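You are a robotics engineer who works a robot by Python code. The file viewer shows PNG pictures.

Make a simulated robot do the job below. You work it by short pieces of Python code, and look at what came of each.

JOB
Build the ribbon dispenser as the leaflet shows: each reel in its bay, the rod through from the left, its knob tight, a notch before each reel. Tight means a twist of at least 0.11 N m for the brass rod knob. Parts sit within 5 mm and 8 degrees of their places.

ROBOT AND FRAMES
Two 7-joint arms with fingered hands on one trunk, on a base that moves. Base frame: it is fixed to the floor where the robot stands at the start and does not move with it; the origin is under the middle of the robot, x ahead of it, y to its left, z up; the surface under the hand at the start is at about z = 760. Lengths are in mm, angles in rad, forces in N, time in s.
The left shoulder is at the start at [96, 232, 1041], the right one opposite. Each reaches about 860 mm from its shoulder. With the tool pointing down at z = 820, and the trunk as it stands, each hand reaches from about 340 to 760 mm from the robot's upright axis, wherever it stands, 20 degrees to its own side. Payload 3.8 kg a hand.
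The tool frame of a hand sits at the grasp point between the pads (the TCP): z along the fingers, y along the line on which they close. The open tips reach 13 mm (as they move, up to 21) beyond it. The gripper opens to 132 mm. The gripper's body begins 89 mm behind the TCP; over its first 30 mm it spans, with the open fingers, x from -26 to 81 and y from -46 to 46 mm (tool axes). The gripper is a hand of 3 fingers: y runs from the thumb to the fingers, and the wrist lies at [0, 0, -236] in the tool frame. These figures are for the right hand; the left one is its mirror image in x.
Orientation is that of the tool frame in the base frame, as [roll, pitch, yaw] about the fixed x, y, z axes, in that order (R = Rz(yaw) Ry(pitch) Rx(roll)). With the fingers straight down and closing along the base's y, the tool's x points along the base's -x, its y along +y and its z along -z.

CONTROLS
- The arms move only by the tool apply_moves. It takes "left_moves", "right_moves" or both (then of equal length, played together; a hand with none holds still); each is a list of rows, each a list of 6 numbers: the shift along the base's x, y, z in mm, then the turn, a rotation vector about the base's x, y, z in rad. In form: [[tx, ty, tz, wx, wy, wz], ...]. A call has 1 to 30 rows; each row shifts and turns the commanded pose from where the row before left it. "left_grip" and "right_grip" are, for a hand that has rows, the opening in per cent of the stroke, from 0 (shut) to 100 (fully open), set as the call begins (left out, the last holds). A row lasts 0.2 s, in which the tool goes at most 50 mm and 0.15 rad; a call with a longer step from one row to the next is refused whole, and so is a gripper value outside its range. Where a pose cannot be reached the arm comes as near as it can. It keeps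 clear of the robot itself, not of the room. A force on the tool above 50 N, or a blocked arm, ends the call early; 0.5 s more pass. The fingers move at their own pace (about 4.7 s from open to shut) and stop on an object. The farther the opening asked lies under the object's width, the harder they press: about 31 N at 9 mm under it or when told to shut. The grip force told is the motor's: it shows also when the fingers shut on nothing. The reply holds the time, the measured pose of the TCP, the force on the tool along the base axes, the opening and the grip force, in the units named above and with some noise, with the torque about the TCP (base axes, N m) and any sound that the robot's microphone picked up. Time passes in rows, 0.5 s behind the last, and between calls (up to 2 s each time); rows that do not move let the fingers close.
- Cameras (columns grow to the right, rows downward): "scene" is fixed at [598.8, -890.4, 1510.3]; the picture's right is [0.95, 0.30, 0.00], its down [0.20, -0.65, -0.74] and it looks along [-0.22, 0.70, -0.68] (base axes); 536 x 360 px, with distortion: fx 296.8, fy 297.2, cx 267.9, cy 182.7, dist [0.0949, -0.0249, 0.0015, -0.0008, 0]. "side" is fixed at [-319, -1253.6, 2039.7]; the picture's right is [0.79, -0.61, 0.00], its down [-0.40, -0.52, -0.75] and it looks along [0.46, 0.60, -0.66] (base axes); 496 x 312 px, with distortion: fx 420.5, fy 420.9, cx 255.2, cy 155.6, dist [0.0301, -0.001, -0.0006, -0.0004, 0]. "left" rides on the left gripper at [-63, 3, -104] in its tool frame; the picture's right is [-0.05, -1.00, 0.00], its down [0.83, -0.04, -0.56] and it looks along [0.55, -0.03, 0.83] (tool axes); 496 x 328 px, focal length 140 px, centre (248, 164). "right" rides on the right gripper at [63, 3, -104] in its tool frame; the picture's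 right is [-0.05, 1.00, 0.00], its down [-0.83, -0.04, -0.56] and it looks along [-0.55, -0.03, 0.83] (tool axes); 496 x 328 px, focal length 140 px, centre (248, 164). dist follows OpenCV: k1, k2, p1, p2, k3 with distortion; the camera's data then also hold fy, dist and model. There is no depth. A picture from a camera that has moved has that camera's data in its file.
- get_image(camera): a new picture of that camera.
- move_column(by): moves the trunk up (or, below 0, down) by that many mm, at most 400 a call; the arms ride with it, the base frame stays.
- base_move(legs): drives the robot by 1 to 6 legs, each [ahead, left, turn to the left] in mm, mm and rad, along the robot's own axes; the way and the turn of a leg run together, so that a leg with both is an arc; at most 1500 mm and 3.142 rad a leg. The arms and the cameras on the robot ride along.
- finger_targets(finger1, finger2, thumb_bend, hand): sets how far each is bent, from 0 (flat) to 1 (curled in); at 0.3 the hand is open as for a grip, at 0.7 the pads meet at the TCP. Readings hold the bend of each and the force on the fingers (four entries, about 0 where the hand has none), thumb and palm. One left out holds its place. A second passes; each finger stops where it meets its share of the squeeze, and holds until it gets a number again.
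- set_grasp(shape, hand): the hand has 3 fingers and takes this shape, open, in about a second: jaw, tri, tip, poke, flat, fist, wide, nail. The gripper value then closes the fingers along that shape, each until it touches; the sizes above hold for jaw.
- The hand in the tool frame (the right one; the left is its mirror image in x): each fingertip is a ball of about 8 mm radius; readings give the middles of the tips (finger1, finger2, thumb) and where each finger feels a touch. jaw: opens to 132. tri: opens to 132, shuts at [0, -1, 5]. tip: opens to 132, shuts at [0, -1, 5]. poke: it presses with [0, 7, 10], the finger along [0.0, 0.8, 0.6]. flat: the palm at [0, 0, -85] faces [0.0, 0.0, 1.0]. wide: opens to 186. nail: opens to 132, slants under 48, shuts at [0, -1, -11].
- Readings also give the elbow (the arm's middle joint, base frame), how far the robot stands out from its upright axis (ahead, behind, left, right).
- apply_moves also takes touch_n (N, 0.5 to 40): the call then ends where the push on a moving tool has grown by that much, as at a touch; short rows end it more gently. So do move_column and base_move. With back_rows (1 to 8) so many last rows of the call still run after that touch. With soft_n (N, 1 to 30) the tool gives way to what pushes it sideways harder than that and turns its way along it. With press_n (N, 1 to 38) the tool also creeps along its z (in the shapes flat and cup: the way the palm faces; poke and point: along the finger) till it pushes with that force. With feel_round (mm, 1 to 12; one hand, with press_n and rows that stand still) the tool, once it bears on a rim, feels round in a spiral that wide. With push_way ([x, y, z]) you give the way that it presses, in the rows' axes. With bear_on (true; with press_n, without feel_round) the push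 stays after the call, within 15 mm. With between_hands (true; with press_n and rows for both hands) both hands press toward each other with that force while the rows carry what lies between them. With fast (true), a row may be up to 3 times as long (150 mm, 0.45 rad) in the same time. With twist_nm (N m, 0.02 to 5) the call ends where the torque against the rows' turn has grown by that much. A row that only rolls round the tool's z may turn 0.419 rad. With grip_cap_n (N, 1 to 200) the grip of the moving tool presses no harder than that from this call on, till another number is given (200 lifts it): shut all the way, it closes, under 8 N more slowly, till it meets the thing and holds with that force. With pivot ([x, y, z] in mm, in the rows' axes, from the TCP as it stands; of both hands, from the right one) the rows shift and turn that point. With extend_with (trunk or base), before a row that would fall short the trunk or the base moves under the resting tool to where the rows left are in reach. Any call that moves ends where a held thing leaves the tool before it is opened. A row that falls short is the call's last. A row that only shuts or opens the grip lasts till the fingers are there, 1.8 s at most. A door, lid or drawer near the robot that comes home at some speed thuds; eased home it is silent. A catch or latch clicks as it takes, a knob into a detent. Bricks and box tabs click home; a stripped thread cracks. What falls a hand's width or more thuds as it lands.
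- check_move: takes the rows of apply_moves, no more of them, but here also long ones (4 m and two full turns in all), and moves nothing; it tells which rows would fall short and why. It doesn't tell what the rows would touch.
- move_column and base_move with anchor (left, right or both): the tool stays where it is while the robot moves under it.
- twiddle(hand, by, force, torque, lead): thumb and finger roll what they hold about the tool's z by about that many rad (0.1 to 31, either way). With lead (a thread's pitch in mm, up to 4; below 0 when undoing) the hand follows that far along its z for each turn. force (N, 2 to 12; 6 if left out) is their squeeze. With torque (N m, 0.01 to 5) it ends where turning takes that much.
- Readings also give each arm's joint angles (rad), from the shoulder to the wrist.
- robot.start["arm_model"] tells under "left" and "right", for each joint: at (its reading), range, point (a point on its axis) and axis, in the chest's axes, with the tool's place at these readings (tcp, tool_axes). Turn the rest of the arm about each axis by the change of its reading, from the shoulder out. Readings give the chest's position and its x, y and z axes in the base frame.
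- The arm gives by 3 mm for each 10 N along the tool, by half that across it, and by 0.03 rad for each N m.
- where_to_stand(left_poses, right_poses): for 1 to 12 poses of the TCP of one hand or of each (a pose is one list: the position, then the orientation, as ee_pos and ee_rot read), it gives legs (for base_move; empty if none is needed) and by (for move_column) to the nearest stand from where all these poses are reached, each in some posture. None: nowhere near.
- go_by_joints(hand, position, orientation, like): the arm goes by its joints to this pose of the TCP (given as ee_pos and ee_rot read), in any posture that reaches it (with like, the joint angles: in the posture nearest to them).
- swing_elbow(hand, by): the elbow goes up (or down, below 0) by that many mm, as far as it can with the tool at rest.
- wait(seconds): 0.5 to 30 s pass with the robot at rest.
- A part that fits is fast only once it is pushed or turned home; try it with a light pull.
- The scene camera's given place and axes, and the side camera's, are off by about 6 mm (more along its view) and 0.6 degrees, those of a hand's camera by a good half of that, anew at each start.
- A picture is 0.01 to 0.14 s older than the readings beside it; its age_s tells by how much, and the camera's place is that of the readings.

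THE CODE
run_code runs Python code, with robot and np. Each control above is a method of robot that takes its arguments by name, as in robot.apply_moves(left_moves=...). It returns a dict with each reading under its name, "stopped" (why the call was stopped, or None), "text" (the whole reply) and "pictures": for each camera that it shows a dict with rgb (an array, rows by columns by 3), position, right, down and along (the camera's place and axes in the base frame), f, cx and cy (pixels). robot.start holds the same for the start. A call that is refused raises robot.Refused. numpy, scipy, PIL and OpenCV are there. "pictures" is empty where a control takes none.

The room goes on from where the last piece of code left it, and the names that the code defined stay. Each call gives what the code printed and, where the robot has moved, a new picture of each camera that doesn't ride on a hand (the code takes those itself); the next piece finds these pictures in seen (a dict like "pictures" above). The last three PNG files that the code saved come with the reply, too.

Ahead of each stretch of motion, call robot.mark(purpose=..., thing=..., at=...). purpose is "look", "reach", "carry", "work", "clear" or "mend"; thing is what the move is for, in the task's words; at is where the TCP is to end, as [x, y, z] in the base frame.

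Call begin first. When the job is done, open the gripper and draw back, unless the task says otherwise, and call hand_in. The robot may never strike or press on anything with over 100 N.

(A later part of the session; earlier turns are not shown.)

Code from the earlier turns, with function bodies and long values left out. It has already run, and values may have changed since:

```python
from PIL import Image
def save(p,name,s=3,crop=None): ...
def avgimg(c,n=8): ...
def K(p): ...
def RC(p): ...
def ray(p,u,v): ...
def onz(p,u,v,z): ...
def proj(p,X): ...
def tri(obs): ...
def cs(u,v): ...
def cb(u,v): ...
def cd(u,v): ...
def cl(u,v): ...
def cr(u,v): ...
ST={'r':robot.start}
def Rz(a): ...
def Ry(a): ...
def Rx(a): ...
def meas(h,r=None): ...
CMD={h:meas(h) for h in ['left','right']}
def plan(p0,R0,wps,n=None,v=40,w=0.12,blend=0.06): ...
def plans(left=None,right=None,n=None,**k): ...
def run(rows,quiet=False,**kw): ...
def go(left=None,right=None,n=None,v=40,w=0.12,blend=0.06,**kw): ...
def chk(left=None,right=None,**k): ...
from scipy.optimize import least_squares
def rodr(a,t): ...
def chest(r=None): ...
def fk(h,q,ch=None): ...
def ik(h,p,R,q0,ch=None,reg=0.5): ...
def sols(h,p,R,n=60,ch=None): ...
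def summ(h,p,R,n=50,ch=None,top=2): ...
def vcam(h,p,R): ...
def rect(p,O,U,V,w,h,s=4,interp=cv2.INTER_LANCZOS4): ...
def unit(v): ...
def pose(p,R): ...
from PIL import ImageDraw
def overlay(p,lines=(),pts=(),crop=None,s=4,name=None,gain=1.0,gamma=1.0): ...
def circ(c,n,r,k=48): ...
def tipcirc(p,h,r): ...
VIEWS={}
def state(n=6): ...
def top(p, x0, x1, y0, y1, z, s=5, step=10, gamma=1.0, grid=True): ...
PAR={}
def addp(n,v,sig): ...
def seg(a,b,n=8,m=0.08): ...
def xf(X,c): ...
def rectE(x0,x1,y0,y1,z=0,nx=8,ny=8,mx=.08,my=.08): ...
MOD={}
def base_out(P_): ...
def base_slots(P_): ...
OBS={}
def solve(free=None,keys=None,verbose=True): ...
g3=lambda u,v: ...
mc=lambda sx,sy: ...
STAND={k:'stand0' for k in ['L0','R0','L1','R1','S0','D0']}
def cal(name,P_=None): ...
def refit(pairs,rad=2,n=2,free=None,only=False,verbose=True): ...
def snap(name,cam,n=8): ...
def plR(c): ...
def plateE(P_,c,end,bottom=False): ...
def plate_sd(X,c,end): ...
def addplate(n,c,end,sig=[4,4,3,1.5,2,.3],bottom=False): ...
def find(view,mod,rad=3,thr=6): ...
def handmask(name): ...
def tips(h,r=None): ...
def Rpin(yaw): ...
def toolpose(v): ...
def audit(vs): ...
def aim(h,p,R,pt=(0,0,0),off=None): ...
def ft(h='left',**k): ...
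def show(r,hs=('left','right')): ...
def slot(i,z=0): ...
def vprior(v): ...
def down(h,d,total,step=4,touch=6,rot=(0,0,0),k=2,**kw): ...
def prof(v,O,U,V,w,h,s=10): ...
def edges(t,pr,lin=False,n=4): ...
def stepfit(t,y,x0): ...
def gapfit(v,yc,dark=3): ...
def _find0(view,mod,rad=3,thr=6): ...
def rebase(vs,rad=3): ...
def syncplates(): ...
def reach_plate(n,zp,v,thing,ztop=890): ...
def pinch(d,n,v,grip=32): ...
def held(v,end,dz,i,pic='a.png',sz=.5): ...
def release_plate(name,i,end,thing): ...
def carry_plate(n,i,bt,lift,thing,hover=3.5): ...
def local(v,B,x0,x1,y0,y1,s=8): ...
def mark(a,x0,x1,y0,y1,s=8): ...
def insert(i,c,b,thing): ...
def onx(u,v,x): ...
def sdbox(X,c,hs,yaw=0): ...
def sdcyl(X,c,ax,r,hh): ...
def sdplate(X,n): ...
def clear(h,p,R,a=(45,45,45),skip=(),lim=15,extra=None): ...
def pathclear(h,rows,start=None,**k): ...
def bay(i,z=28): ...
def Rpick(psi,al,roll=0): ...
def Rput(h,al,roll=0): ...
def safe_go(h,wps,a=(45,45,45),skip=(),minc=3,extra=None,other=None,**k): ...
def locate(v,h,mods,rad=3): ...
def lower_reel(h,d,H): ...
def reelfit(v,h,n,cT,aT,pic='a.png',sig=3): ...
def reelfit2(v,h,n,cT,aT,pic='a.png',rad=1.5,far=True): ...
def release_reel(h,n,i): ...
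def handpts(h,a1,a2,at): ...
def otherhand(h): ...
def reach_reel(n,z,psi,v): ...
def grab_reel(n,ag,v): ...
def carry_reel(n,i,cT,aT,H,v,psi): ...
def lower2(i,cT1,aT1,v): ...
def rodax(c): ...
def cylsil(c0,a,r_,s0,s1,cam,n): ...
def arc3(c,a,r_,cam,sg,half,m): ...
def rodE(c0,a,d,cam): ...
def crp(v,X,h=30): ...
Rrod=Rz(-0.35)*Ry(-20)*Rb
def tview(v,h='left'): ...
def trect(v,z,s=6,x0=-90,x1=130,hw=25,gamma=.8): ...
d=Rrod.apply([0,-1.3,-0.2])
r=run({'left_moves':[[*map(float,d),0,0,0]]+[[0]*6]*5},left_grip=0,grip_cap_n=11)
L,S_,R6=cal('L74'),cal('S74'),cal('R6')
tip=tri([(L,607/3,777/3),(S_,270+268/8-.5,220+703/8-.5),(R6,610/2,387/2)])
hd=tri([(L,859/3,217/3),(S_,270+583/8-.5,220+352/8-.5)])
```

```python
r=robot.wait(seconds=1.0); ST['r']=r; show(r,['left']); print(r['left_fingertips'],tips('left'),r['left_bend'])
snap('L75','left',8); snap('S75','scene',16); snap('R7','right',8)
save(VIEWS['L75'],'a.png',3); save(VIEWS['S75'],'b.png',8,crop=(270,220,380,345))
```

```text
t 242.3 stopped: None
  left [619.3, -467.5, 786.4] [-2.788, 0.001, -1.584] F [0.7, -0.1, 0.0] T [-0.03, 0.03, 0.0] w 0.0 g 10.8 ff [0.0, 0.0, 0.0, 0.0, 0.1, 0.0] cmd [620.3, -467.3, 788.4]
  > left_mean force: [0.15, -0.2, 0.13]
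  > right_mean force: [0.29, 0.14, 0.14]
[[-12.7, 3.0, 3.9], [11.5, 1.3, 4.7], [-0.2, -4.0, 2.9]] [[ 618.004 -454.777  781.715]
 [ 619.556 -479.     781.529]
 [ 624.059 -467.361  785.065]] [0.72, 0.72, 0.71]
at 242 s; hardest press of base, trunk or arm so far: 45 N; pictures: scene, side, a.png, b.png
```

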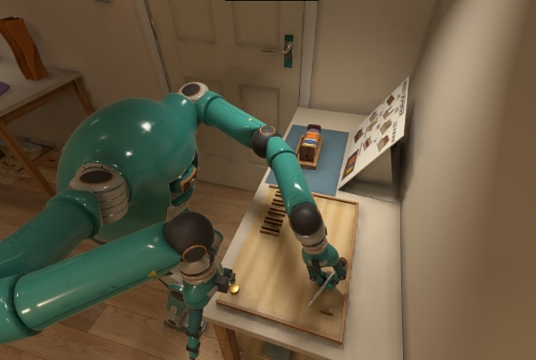

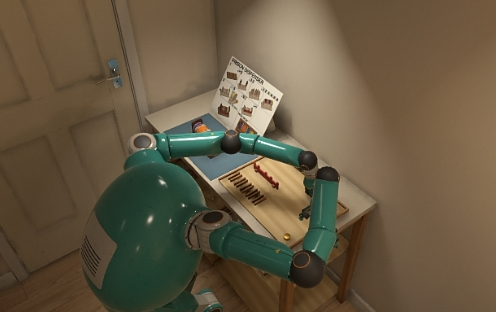

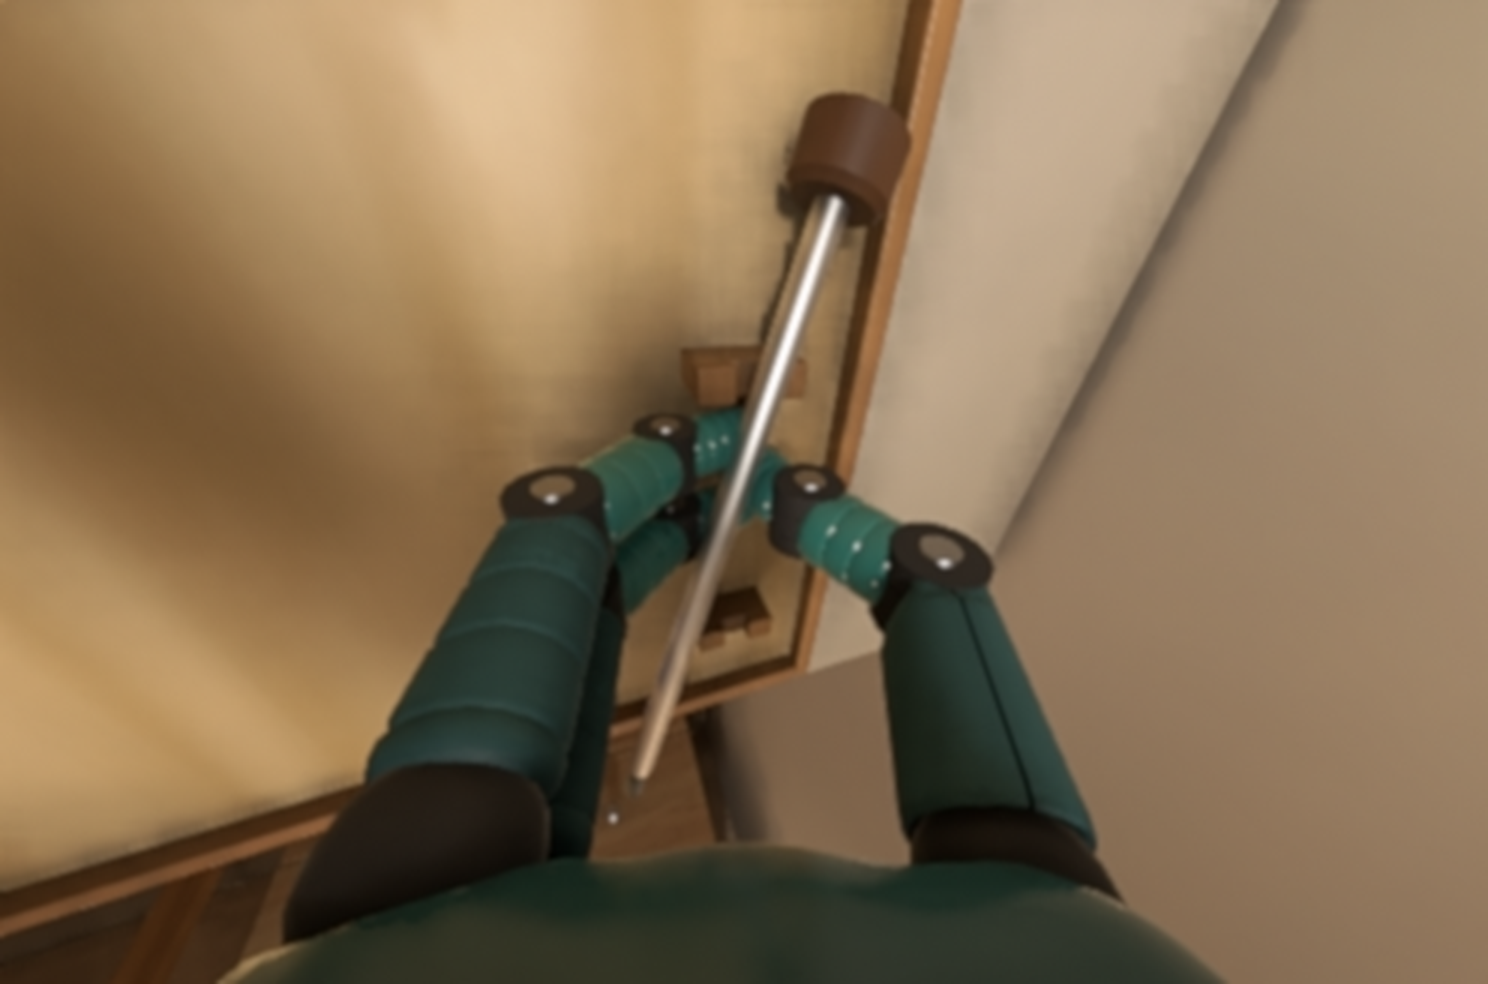

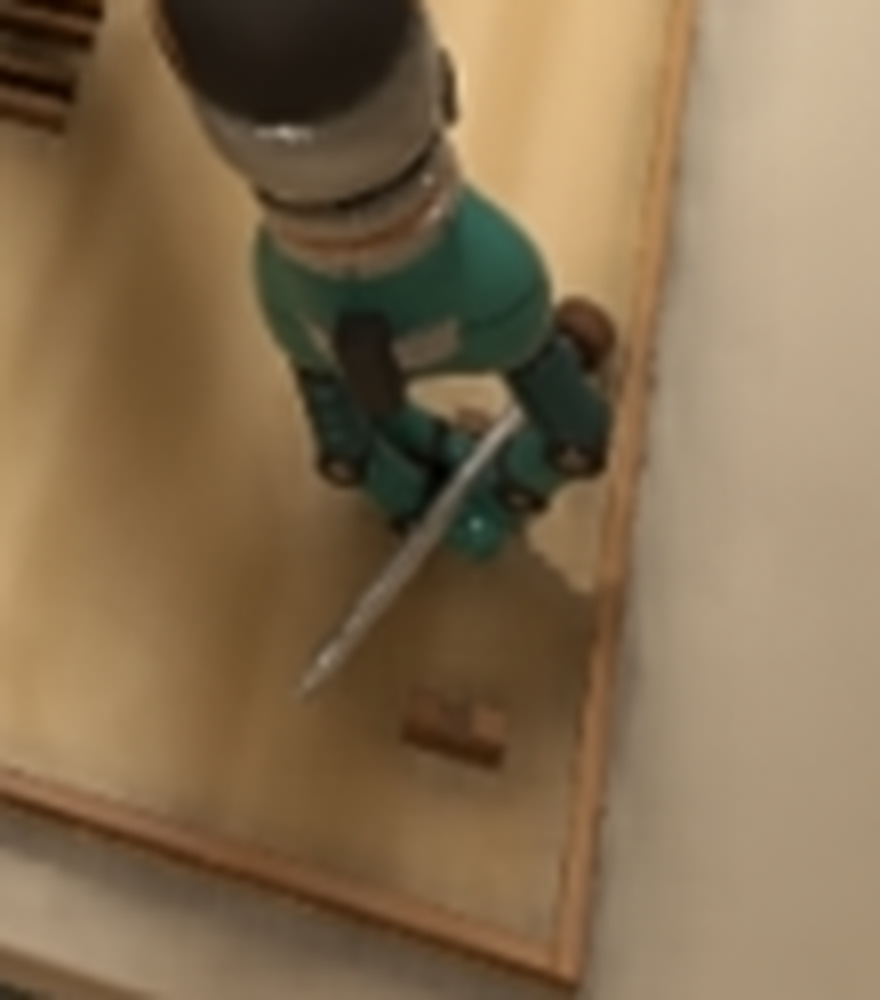

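```python
L,S_=cal('L75'),cal('S75')
tip=tri([(L,633/3,795/3),(S_,270+297/8-.5,220+701/8-.5)]); print(tip)
def atlen(L,uv,X,l):
    r_=ray(L,*uv); o=L['position']; b=r_@(X-o); d=np.sqrt(b*b-((X-o)@(X-o)-l*l)); return o+r_*(b-d),o+r_*(b+d)
# head by size fit
PAR['rodd'][:]=[4,12,14,172.3,3.5,11]
def headE(c0,a,cam):
    s=(cam-c0)@a
    return cylsil(c0,a,12,-13,-3,cam,8)+[arc3(c0-a*14,a,12,cam,1 if s>-14 else -1,65,12)]
def rodfit(v,c0,tipX,tipuv,extra=()):
    k='rd'+v; addp(k,np.r_[c0,tipX],[4]*3+[8]*3); cam=cal(v)['position']; MOD[k]=lambda P_:headE(P_[k][:3],unit(P_[k][3:]-P_[k][:3]),cam)
    for it in range(4):
        find(v,k,3 if it<2 else 1.5,3); o=OBS[v,k]
        def f(x):
            E=np.concatenate(MOD[k]({k:x})); return np.r_[((proj(cal(v),E[o[:,0].astype(int)])-o[:,1:3])*o[:,3:5]).sum(1),2*(proj(cal(v),x[3:])[0]-tipuv),[q for p_,uv in extra for q in proj(p_,x[3:])[0]-uv],(np.linalg.norm(x[3:]-x[:3])-183.3)]
        s=least_squares(f,PAR[k],loss='soft_l1',f_scale=.5); PAR[k]=s.x
    print('res',np.abs(s.fun).mean(),s.fun[-5:].round(1)); OBS.pop((v,k)); return s.x[:3],unit(s.x[3:]-s.x[:3])
c0=onz(L,835/3,203/3,785)
c0,a=rodfit('L75',c0,tip[0],np.array([633/3,795/3]),[(S_,np.array([270+297/8-.5,220+701/8-.5]))]); print(c0,a,c0+183*a)
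for y in(-434,-439,-444,-455,-467,-479,-537): print(y,c0+a*(y-c0[1])/a[1])
def saddle(y,x=620,zt=788.5): return [np.array([[x+s*5,y-5,zt],[x+s*15,y-5,zt],[x+s*15,y+5,zt],[x+s*5,y+5,zt],[x+s*5,y-5,zt]]) for s in(1,-1)]
overlay(L,rodE(c0,a,PAR['rodd'],L['position'])+saddle(-439)+saddle(-537.3,619.4),crop=(180,20,330,275),s=5,name='a.png',gamma=.7)
save(top(L,585,670,-595,-370,788.5,s=6),'b.png',1)
```

```text
(array([ 573.901, -566.058,  817.024]), [array([-0.1,  0.1]), array([0.1, 0. ])])
res 0.1951031104250833 [-0.   0.1 -0.2  1.3 -0.3]
[ 639.108 -401.098  782.18 ] [-0.356 -0.916  0.185] [ 573.912 -568.716  815.98 ]
-434 [ 626.311 -434.     788.815]
-439 [ 624.366 -439.     789.823]
-444 [ 622.421 -444.     790.831]
-455 [ 618.143 -455.     793.049]
-467 [ 613.475 -467.     795.469]
-479 [ 608.808 -479.     797.889]
-537 [ 586.249 -537.     809.585]
at 242 s; hardest press of base, trunk or arm so far: 45 N; pictures: a.png, b.png
```

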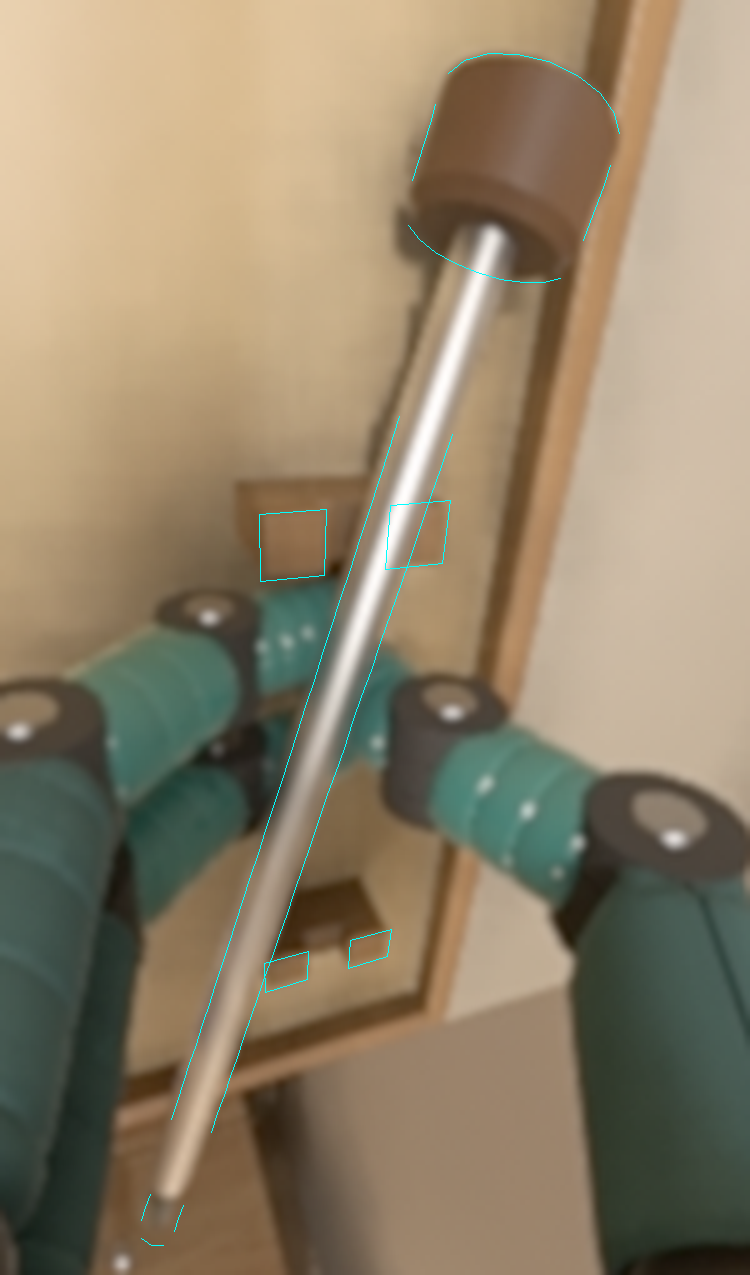

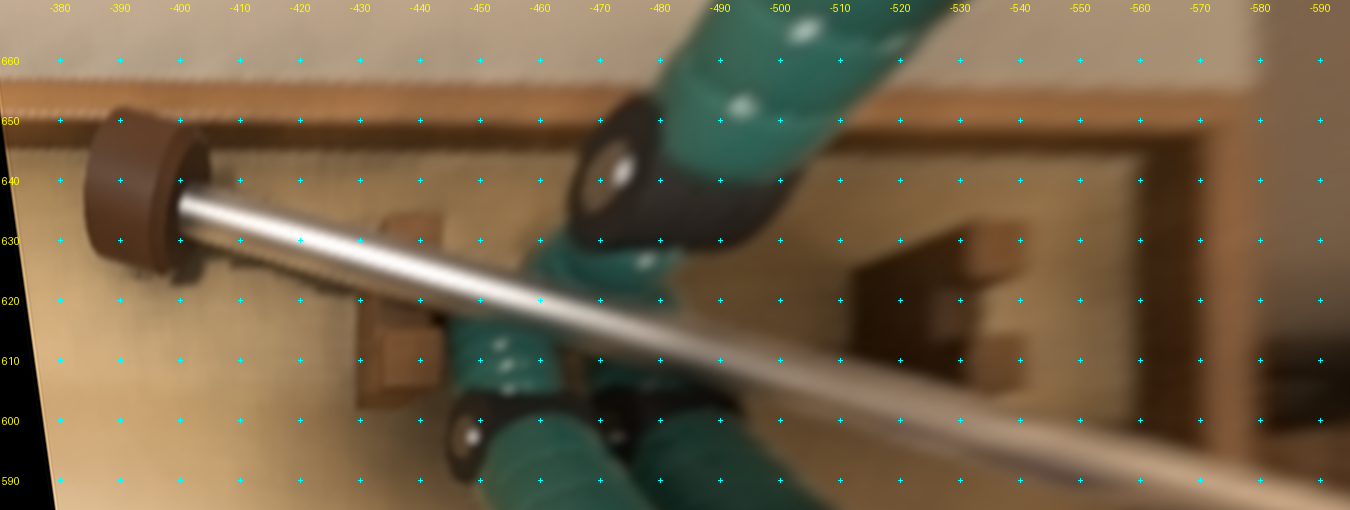

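```python
robot.mark(purpose='mend',thing='rod',at=(CMD['left'][0]+[-5,0,-4.5]).round().tolist())
r=run({'left_moves':[[-1.5,-.3,0,0,0,0],[-2,-.4,0,0,0,0],[-1.5,-.3,-.8,0,0,0],[0,0,-1.4,0,0,0],[0,0,-1.4,0,0,0],[0,0,-.9,0,0,0]]},touch_n=3.5)
snap('L76','left',8); snap('S76','scene',8)
save(np.vstack([top(cal(v),585,670,-595,-370,786,s=6) for v in('L75','L76')]),'b.png',1); save(VIEWS['S76'],'a.png',6,crop=(270,220,380,345))
```

```text
t 243.8 stopped: None
  left [614.0, -468.1, 782.6] [-2.788, 0.001, -1.584] F [0.2, -0.2, 0.4] T [-0.03, 0.01, 0.0] w 0.0 g 11.4 ff [0.0, 0.1, 0.0, 0.0, 0.1, 0.0] cmd [615.3, -468.3, 783.9]
at 244 s; hardest press of base, trunk or arm so far: 45 N; pictures: scene, side, b.png, a.png
```

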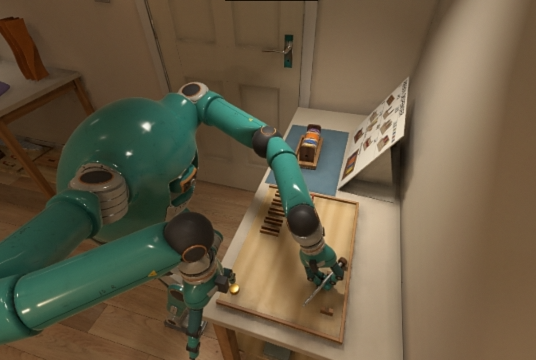

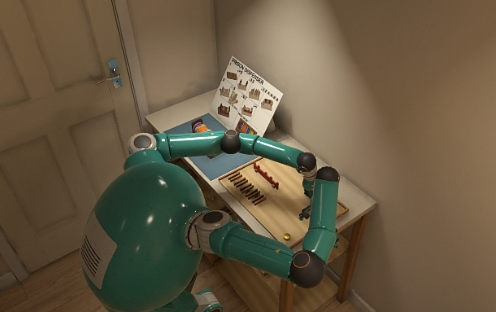

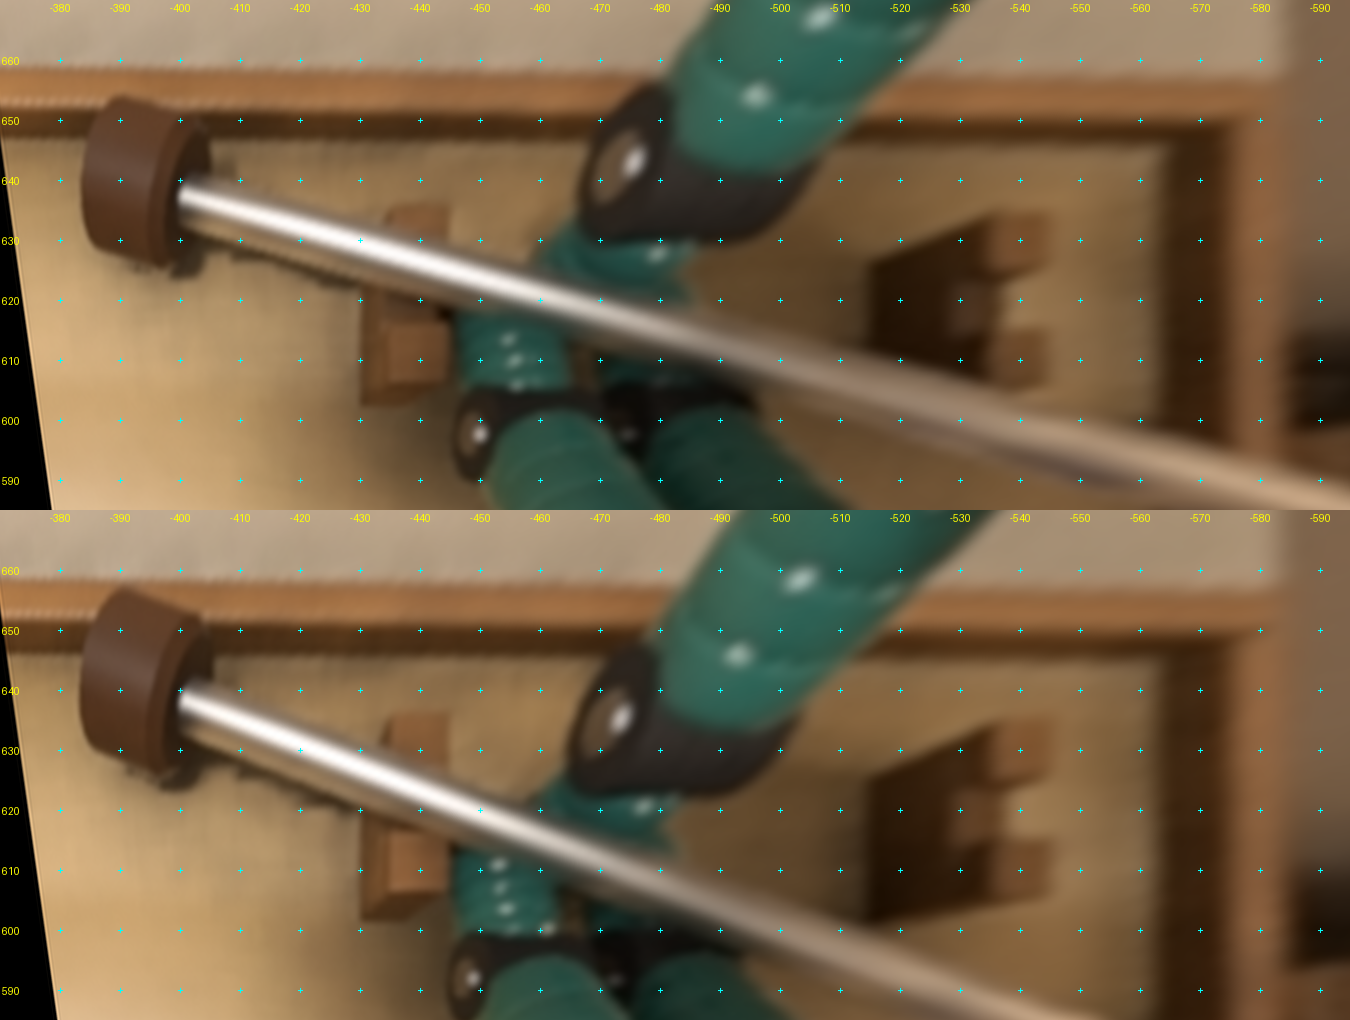

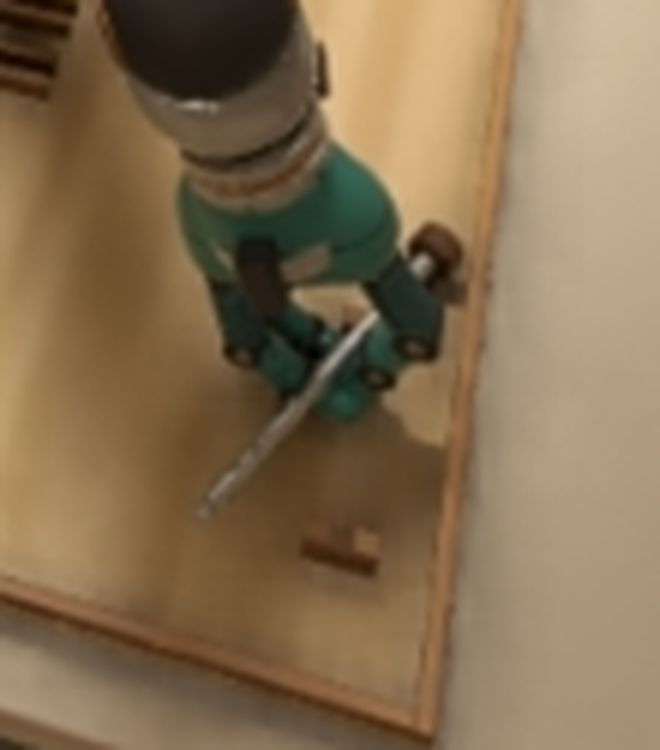

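```python
robot.mark(purpose='mend',thing='rod',at=(CMD['left'][0]+[8,0,0]).round().tolist())
r=run({'left_moves':[[1,0,0,0,0,0]]*8},touch_n=3.5)
snap('L77','left',8); snap('S77','scene',8)
save(np.vstack([top(cal(v),585,670,-595,-370,786,s=6) for v in('L77','S77')]),'b.png',1); save(VIEWS['S77'],'a.png',6,crop=(270,220,380,345))
```

```text
t 245.7 stopped: None
  left [622.2, -467.8, 782.8] [-2.788, 0.001, -1.582] F [-0.2, 0.4, 0.0] T [0.02, 0.0, -0.06] w 0.0 g 10.8 ff [0.0, 0.0, 0.0, 0.0, 0.0, 0.0] cmd [623.3, -468.3, 783.9]
at 246 s; hardest press of base, trunk or arm so far: 45 N; pictures: scene, side, b.png, a.png
```

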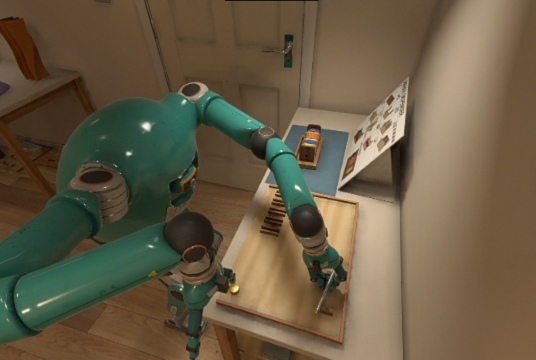

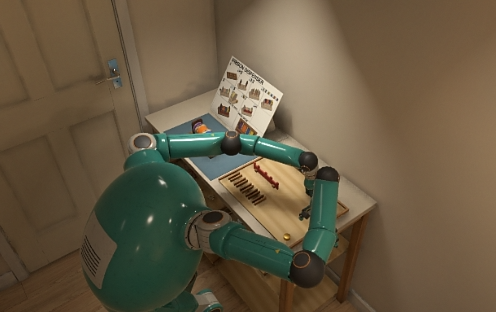

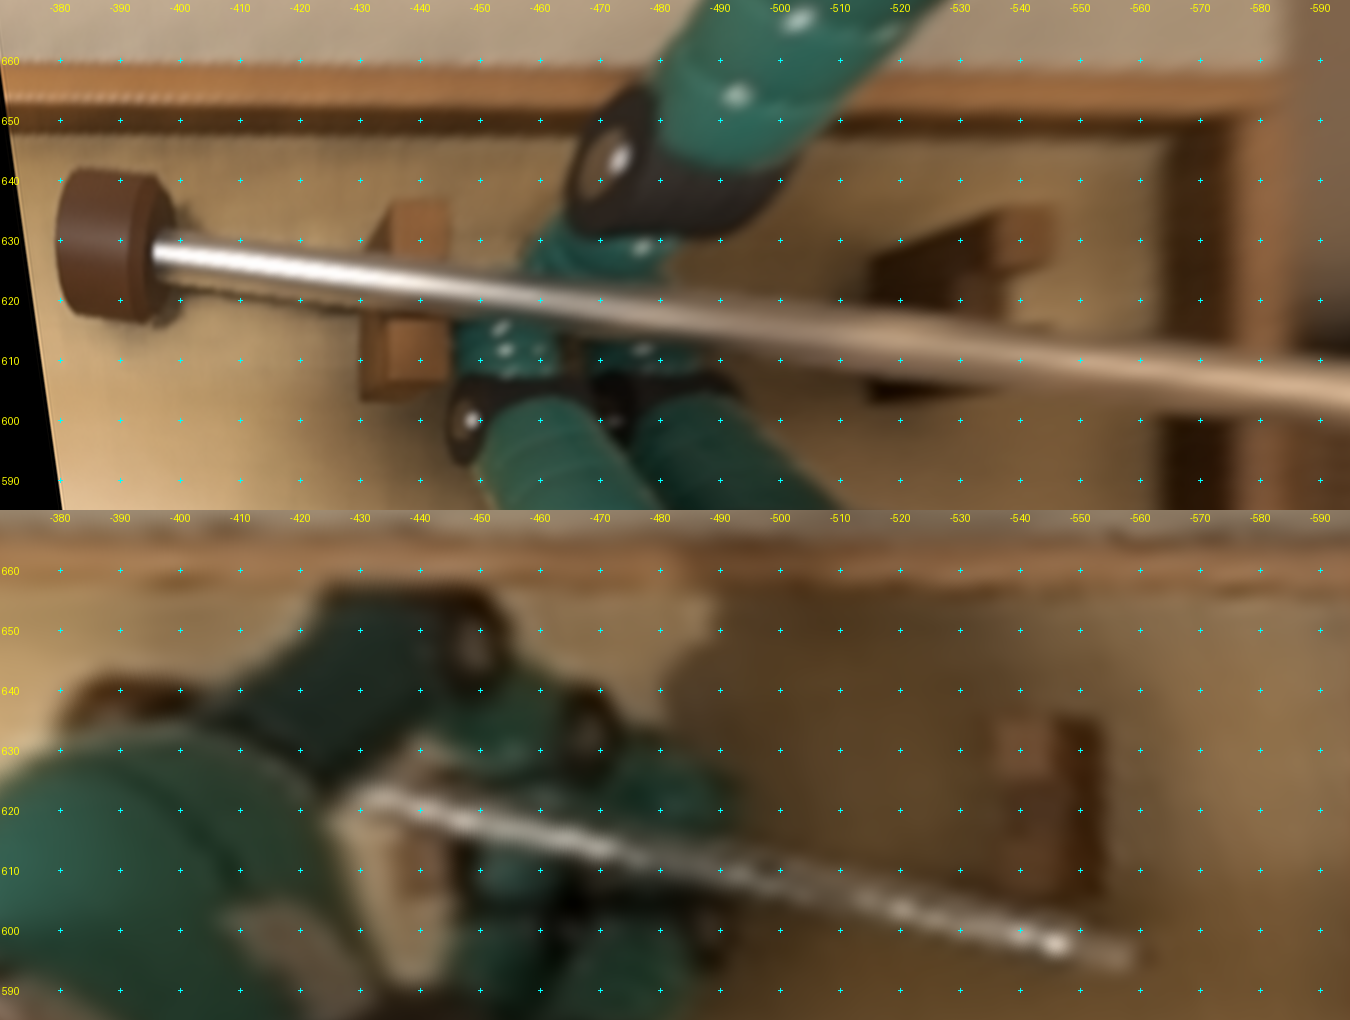

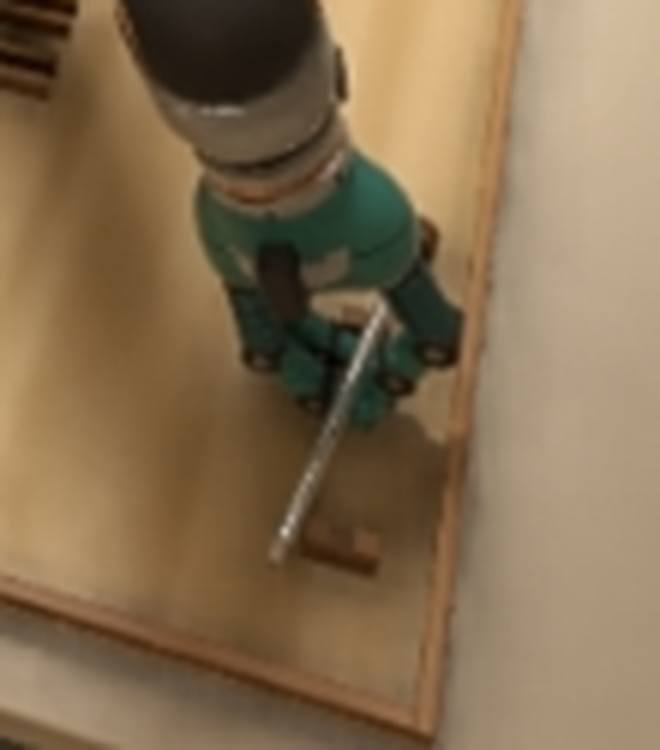

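```python
r=ft(finger1=0.708,finger2=0.712,thumb_bend=0.695)
snap('L78','left',8); snap('S78','scene',8)
save(np.vstack([top(cal(v),585,670,-595,-370,786,s=6) for v in('L78','S78')]),'b.png',1)
```

```text
t 246.7 stopped: None
  left [622.2, -467.8, 783.3] [-2.788, 0.001, -1.584] F [0.0, -0.1, 0.3] T [0.02, 0.02, 0.01] w 7.3 g 0.5 ff [0.1, 0.2, 0.0, 0.0, 0.1, 0.0] cmd [623.3, -468.3, 783.9]
  > left_mean force: [-0.04, -0.15, -0.16]
  > right_mean force: [-0.07, 0.15, 0.03]
[[-12.0, 7.6, 5.1], [12.7, 6.3, 4.6], [0.2, -11.4, 4.5]] [0.7, 0.71, 0.69]
at 247 s; hardest press of base, trunk or arm so far: 45 N; pictures: scene, side, b.png
```

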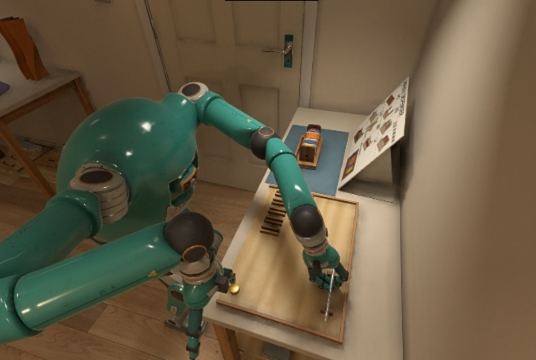

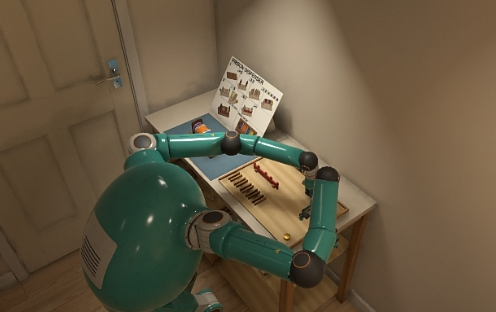

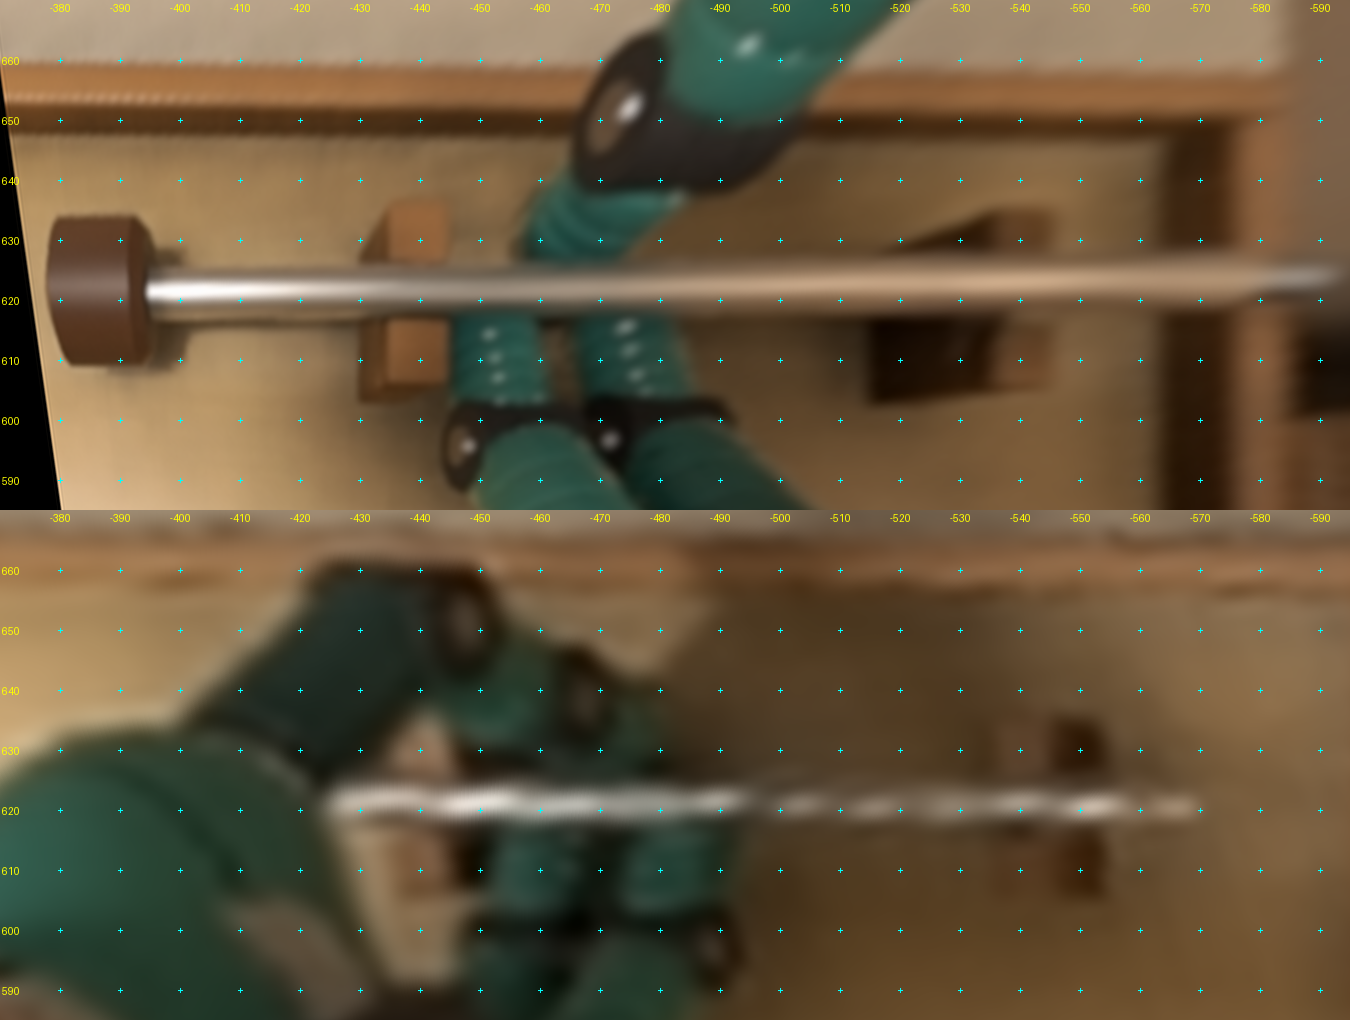

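```python
for v,p in VIEWS.items():
    if v[0] in 'LR' and 'r' in p:
        h=p['cam']; r=p['r']
        if max(r[h+'_finger forces'])>2: print(v,r['time'],r[h+'_ee_pos'],r[h+'_finger forces'],r[h+'_wrist_force'],r.get(h+'_mean force'),r[h+'_fingertips'][0],r[h+'_fingertips'][2])
prs=[('L32','L33'),('L36','L37'),('L41','L42'),('L44','L45')]
def gridded(v,crop,s):
    a=Image.fromarray(overlay(cal(v),[],crop=crop,s=s,gamma=.55)); d=ImageDraw.Draw(a)
    for x in range(0,a.width,10*s):
        for y in range(0,a.height,10*s): d.line([x-2,y,x+2,y],fill=(0,255,255)); d.line([x,y-2,x,y+2],fill=(0,255,255))
    return np.array(a)
save(np.vstack([np.hstack([gridded(v,(195,110,305,190),7) for v in p]) for p in prs[:2]]),'a.png',1)
save(np.vstack([np.hstack([gridded(v,(195,110,305,190),7) for v in p]) for p in prs[2:]]),'b.png',1)
```

```text
L4 20.5 [477.8, 322.9, 781.8] [13.7, 13.8, 0.1, 0.0, 25.2, 0.0] [-1.6, 1.8, -0.1] [-1.12, 0.75, -0.15] [-12.3, 51.0, 5.2] [-0.7, -55.3, 3.9]
L5 23.4 [447.1, 101.5, 790.6] [8.5, 8.4, 0.0, 0.0, 16.8, 0.1] [-0.1, 1.0, -7.0] None [-12.3, 51.0, 6.1] [-0.2, -56.1, 4.3]
L11 33.9 [412.3, -222.8, 834.2] [5.4, 0.0, 0.1, 0.0, 5.1, 0.0] [0.1, 0.3, 0.3] [-0.11, 0.02, 0.13] [-12.4, 37.1, 6.3] [0.0, -33.0, 5.1]
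L12 34.8 [412.2, -222.9, 834.5] [6.7, 0.1, 0.0, 0.1, 6.5, 0.1] [1.3, -0.3, 1.8] [-0.27, 0.0, 0.87] [-12.3, 33.6, 6.7] [0.3, -36.7, 5.3]
L13 35.7 [412.8, -223.0, 836.4] [11.9, 0.0, 0.0, 0.0, 11.7, 0.0] [-0.6, -0.3, 4.4] [0.27, -0.51, 3.07] [-12.0, 37.3, 9.1] [0.0, -31.6, 7.5]
L14 39.5 [460.3, 176.7, 869.9] [11.7, 0.0, 0.0, 0.0, 11.7, 0.1] [0.3, 0.6, 0.0] None [-11.8, 36.7, 9.6] [0.0, -31.6, 7.5]
L15 41.4 [457.7, 175.4, 850.9] [11.7, 0.0, 0.0, 0.0, 11.5, 0.1] [0.2, 0.7, -0.9] None [-11.8, 36.7, 9.6] [0.0, -31.6, 7.5]
L16 44.1 [459.1, 177.5, 847.3] [11.9, 0.0, 0.0, 0.0, 11.8, 0.0] [0.0, 1.0, -0.2] None [-11.8, 36.7, 9.6] [0.0, -31.6, 7.5]
L17 46.3 [458.5, 174.6, 847.3] [11.1, 0.0, 0.1, 0.0, 10.9, 0.0] [-0.4, 0.5, 1.7] [-0.04, -0.24, 1.4] [-11.4, 36.3, 8.8] [0.0, -31.6, 7.5]
L18 47.4 [459.1, 170.7, 847.9] [12.9, 0.0, 0.1, 0.1, 12.8, 0.0] [0.0, -0.1, 0.1] None [-11.5, 37.0, 8.9] [0.0, -31.6, 7.5]
L19 48.0 [459.0, 172.5, 849.6] [12.9, 0.0, 0.0, 0.0, 12.8, 0.0] [0.2, 0.3, -0.2] None [-11.5, 37.0, 8.9] [0.0, -31.6, 7.5]
L20 52.0 [458.2, 175.7, 833.5] [12.9, 0.0, 0.0, 0.0, 13.1, 0.1] [-0.4, -0.2, 1.4] None [-11.5, 37.0, 8.9] [0.0, -31.6, 7.5]
L21 53.7 [458.8, 174.3, 822.0] [12.8, 0.0, 0.1, 0.0, 13.1, 0.1] [-0.5, 0.6, 2.8] [0.46, 0.13, 2.74] [-11.5, 37.0, 8.9] [0.0, -31.6, 7.5]
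L22 55.0 [458.9, 175.2, 824.1] [12.8, 0.0, 0.0, 0.0, 12.8, 0.0] [0.5, 0.7, 0.2] [-0.35, -0.1, -0.12] [-11.5, 37.0, 8.9] [0.0, -31.6, 7.5]
L25 64.8 [455.2, 176.1, 868.6] [18.8, 0.0, 0.1, 0.1, 1.4, 0.0] [-2.4, -0.1, 20.0] [-1.03, 0.19, 15.43] [-12.4, 15.5, 5.8] [0.3, -17.9, 4.2]
L27 69.9 [457.9, 175.0, 839.1] [14.1, 0.1, 0.0, 0.0, 19.5, 0.0] [5.1, 0.3, 4.3] [1.62, 0.39, 2.23] [-12.6, 45.0, 9.1] [0.1, -23.3, 3.6]
L28 71.2 [455.6, 174.4, 839.6] [15.3, 0.0, 0.0, 0.1, 16.3, 0.0] [1.3, 0.1, -4.0] [1.24, 0.53, -3.47] [-12.8, 47.6, 8.5] [-0.9, -21.1, 3.8]
L32 79.8 [416.4, -304.6, 840.7] [6.9, 0.0, 0.0, 0.0, 6.8, 0.0] [-0.3, 0.0, 1.8] [0.02, 0.17, 0.86] [-12.5, 37.6, 6.2] [-0.2, -30.8, 3.6]
L33 84.1 [457.8, 16.3, 859.9] [8.9, 0.1, 0.1, 0.0, 8.9, 0.0] [-0.2, 0.8, -0.1] None [-11.3, 36.6, 6.4] [-0.4, -31.8, 3.6]
L34 87.4 [455.4, 20.1, 842.9] [9.1, 0.1, 0.1, 0.0, 9.3, 0.0] [0.1, -0.2, 0.4] None [-11.3, 36.6, 6.4] [-0.4, -31.8, 3.6]
L36 93.9 [417.6, -179.4, 821.7] [7.5, 0.0, 0.0, 0.0, 7.3, 0.0] [0.2, -0.3, -0.5] [0.25, 0.01, 0.11] [-12.4, 38.1, 5.7] [0.0, -30.9, 3.5]
L37 98.4 [452.7, 147.5, 850.4] [9.3, 0.1, 0.0, 0.0, 9.3, 0.0] [-0.1, -0.4, 0.2] None [-11.7, 36.6, 5.5] [-0.1, -32.4, 4.3]
L38 100.9 [452.2, 149.3, 836.1] [9.3, 0.0, 0.0, 0.0, 9.4, 0.0] [0.6, 0.1, 0.1] None [-11.7, 36.6, 5.5] [-0.1, -32.4, 4.3]
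L39 103.2 [452.7, 147.8, 823.1] [9.2, 0.1, 0.1, 0.1, 9.7, 0.1] [0.5, -0.5, 2.2] None [-11.7, 36.6, 5.5] [-0.1, -32.4, 4.3]
L41 110.5 [416.6, -263.7, 820.9] [6.6, 0.0, 0.0, 0.0, 6.5, 0.1] [-0.1, -0.1, 1.4] [-0.12, 0.18, 0.23] [-12.3, 38.0, 6.4] [0.3, -30.9, 3.9]
L42 115.4 [454.1, 97.8, 842.3] [9.2, 0.0, 0.0, 0.0, 9.1, 0.0] [-0.3, 0.3, -0.6] None [-11.9, 37.4, 4.8] [-0.2, -32.0, 3.9]
L44 126.4 [416.6, -345.6, 824.6] [8.1, 0.0, 0.0, 0.0, 7.7, 0.1] [-0.3, -0.2, 0.6] [0.11, -0.06, 0.31] [-11.5, 36.9, 5.7] [0.1, -32.2, 5.0]
L45 131.6 [455.7, 59.4, 842.3] [10.5, 0.0, 0.1, 0.0, 10.5, 0.0] [0.9, 0.4, -0.5] None [-11.5, 36.9, 5.7] [0.1, -32.2, 5.0]
L46 134.9 [456.2, 61.6, 825.6] [10.5, 0.0, 0.0, 0.0, 10.5, 0.1] [-0.4, -0.5, -0.2] None [-11.5, 36.9, 5.7] [0.1, -32.2, 5.0]
L48 144.6 [574.4, -226.6, 790.8] [10.1, 10.4, 0.1, 0.0, 20.6, 0.0] [-0.3, 0.0, -1.4] [-0.06, 0.07, 0.24] [-11.2, 32.3, 4.9] [0.7, -33.2, 4.2]
L49 151.9 [451.5, 129.8, 873.9] [9.5, 9.2, 0.0, 0.0, 18.9, 0.0] [0.8, 0.2, -0.1] None [-11.2, 32.3, 4.9] [0.7, -33.2, 4.2]
L50 155.9 [449.7, 130.1, 812.8] [9.5, 9.6, 0.0, 0.0, 18.9, 0.0] [-0.7, 0.4, 0.3] None [-11.2, 32.3, 4.9] [0.7, -33.2, 4.2]
L53 163.9 [487.9, -383.7, 787.5] [0.0, 0.1, 0.0, 0.0, 4.1, 0.0] [1.4, 0.8, 5.2] None [-11.7, 46.1, 5.1] [-0.6, -46.7, 4.3]
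L54 166.9 [488.0, -383.1, 785.4] [0.1, 13.3, 0.0, 0.0, 16.8, 0.1] [-1.6, 0.7, 4.6] [-0.99, 2.05, 4.63] [-11.7, 52.1, 4.7] [0.3, -29.6, 3.1]
L55 172.8 [453.8, 176.5, 889.3] [0.0, 12.3, 0.0, 0.0, 12.2, 0.1] [0.0, 0.1, -0.1] None [-11.7, 52.1, 4.7] [-0.1, -29.9, 3.6]
L56 177.7 [452.7, 177.4, 812.9] [0.1, 12.2, 0.0, 0.0, 12.3, 0.1] [0.3, -0.3, 1.2] None [-11.7, 52.1, 4.7] [0.1, -31.0, 4.1]
L58 189.4 [550.2, -456.2, 793.0] [0.1, 13.4, 0.1, 0.0, 13.4, 0.0] [1.0, -0.5, -0.6] [-0.23, -0.3, 0.85] [-12.2, 53.0, 1.5] [-0.5, -27.4, 3.0]
L59 196.0 [454.9, 57.5, 892.1] [0.0, 13.2, 0.1, 0.0, 13.1, 0.0] [-0.4, -0.6, -1.2] None [-11.7, 54.2, 1.8] [-0.7, -27.4, 2.8]
L60 201.1 [458.4, 56.1, 813.4] [0.0, 13.3, 0.0, 0.0, 13.3, 0.0] [-0.4, -0.3, 0.8] None [-11.7, 54.2, 1.8] [-0.7, -27.4, 2.8]
L64 212.6 [505.6, -546.7, 786.3] [0.0, 11.8, 0.1, 0.1, 11.8, 0.1] [0.3, 0.0, 0.4] [-0.04, -0.14, 0.06] [-12.2, 50.5, 1.6] [0.1, -27.8, 3.1]
L65 220.9 [455.2, 92.3, 874.8] [0.0, 11.8, 0.0, 0.0, 11.7, 0.0] [-0.6, -1.3, 0.2] None [-12.2, 52.9, -0.2] [0.1, -27.8, 3.1]
L66 225.4 [458.2, 92.8, 813.8] [0.1, 12.1, 0.1, 0.0, 12.1, 0.1] [0.5, -0.1, -0.7] None [-12.2, 52.9, -0.2] [0.1, -27.8, 3.1]
L70 235.5 [617.4, -467.4, 794.4] [6.5, 6.4, 0.0, 0.1, 15.0, 0.0] [-3.2, 0.9, 11.5] [-0.19, -0.1, 0.86] [-11.5, 6.7, 3.9] [0.1, -8.9, 2.0]
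L71 236.0 [615.7, -467.5, 796.6] [8.5, 7.1, 0.0, 0.1, 18.6, 0.0] [-2.2, -0.1, 8.6] [-1.76, -0.23, 8.56] [-12.1, 3.6, 2.9] [0.4, -5.2, 1.6]
at 247 s; hardest press of base, trunk or arm so far: 45 N; pictures: a.png, b.png
```

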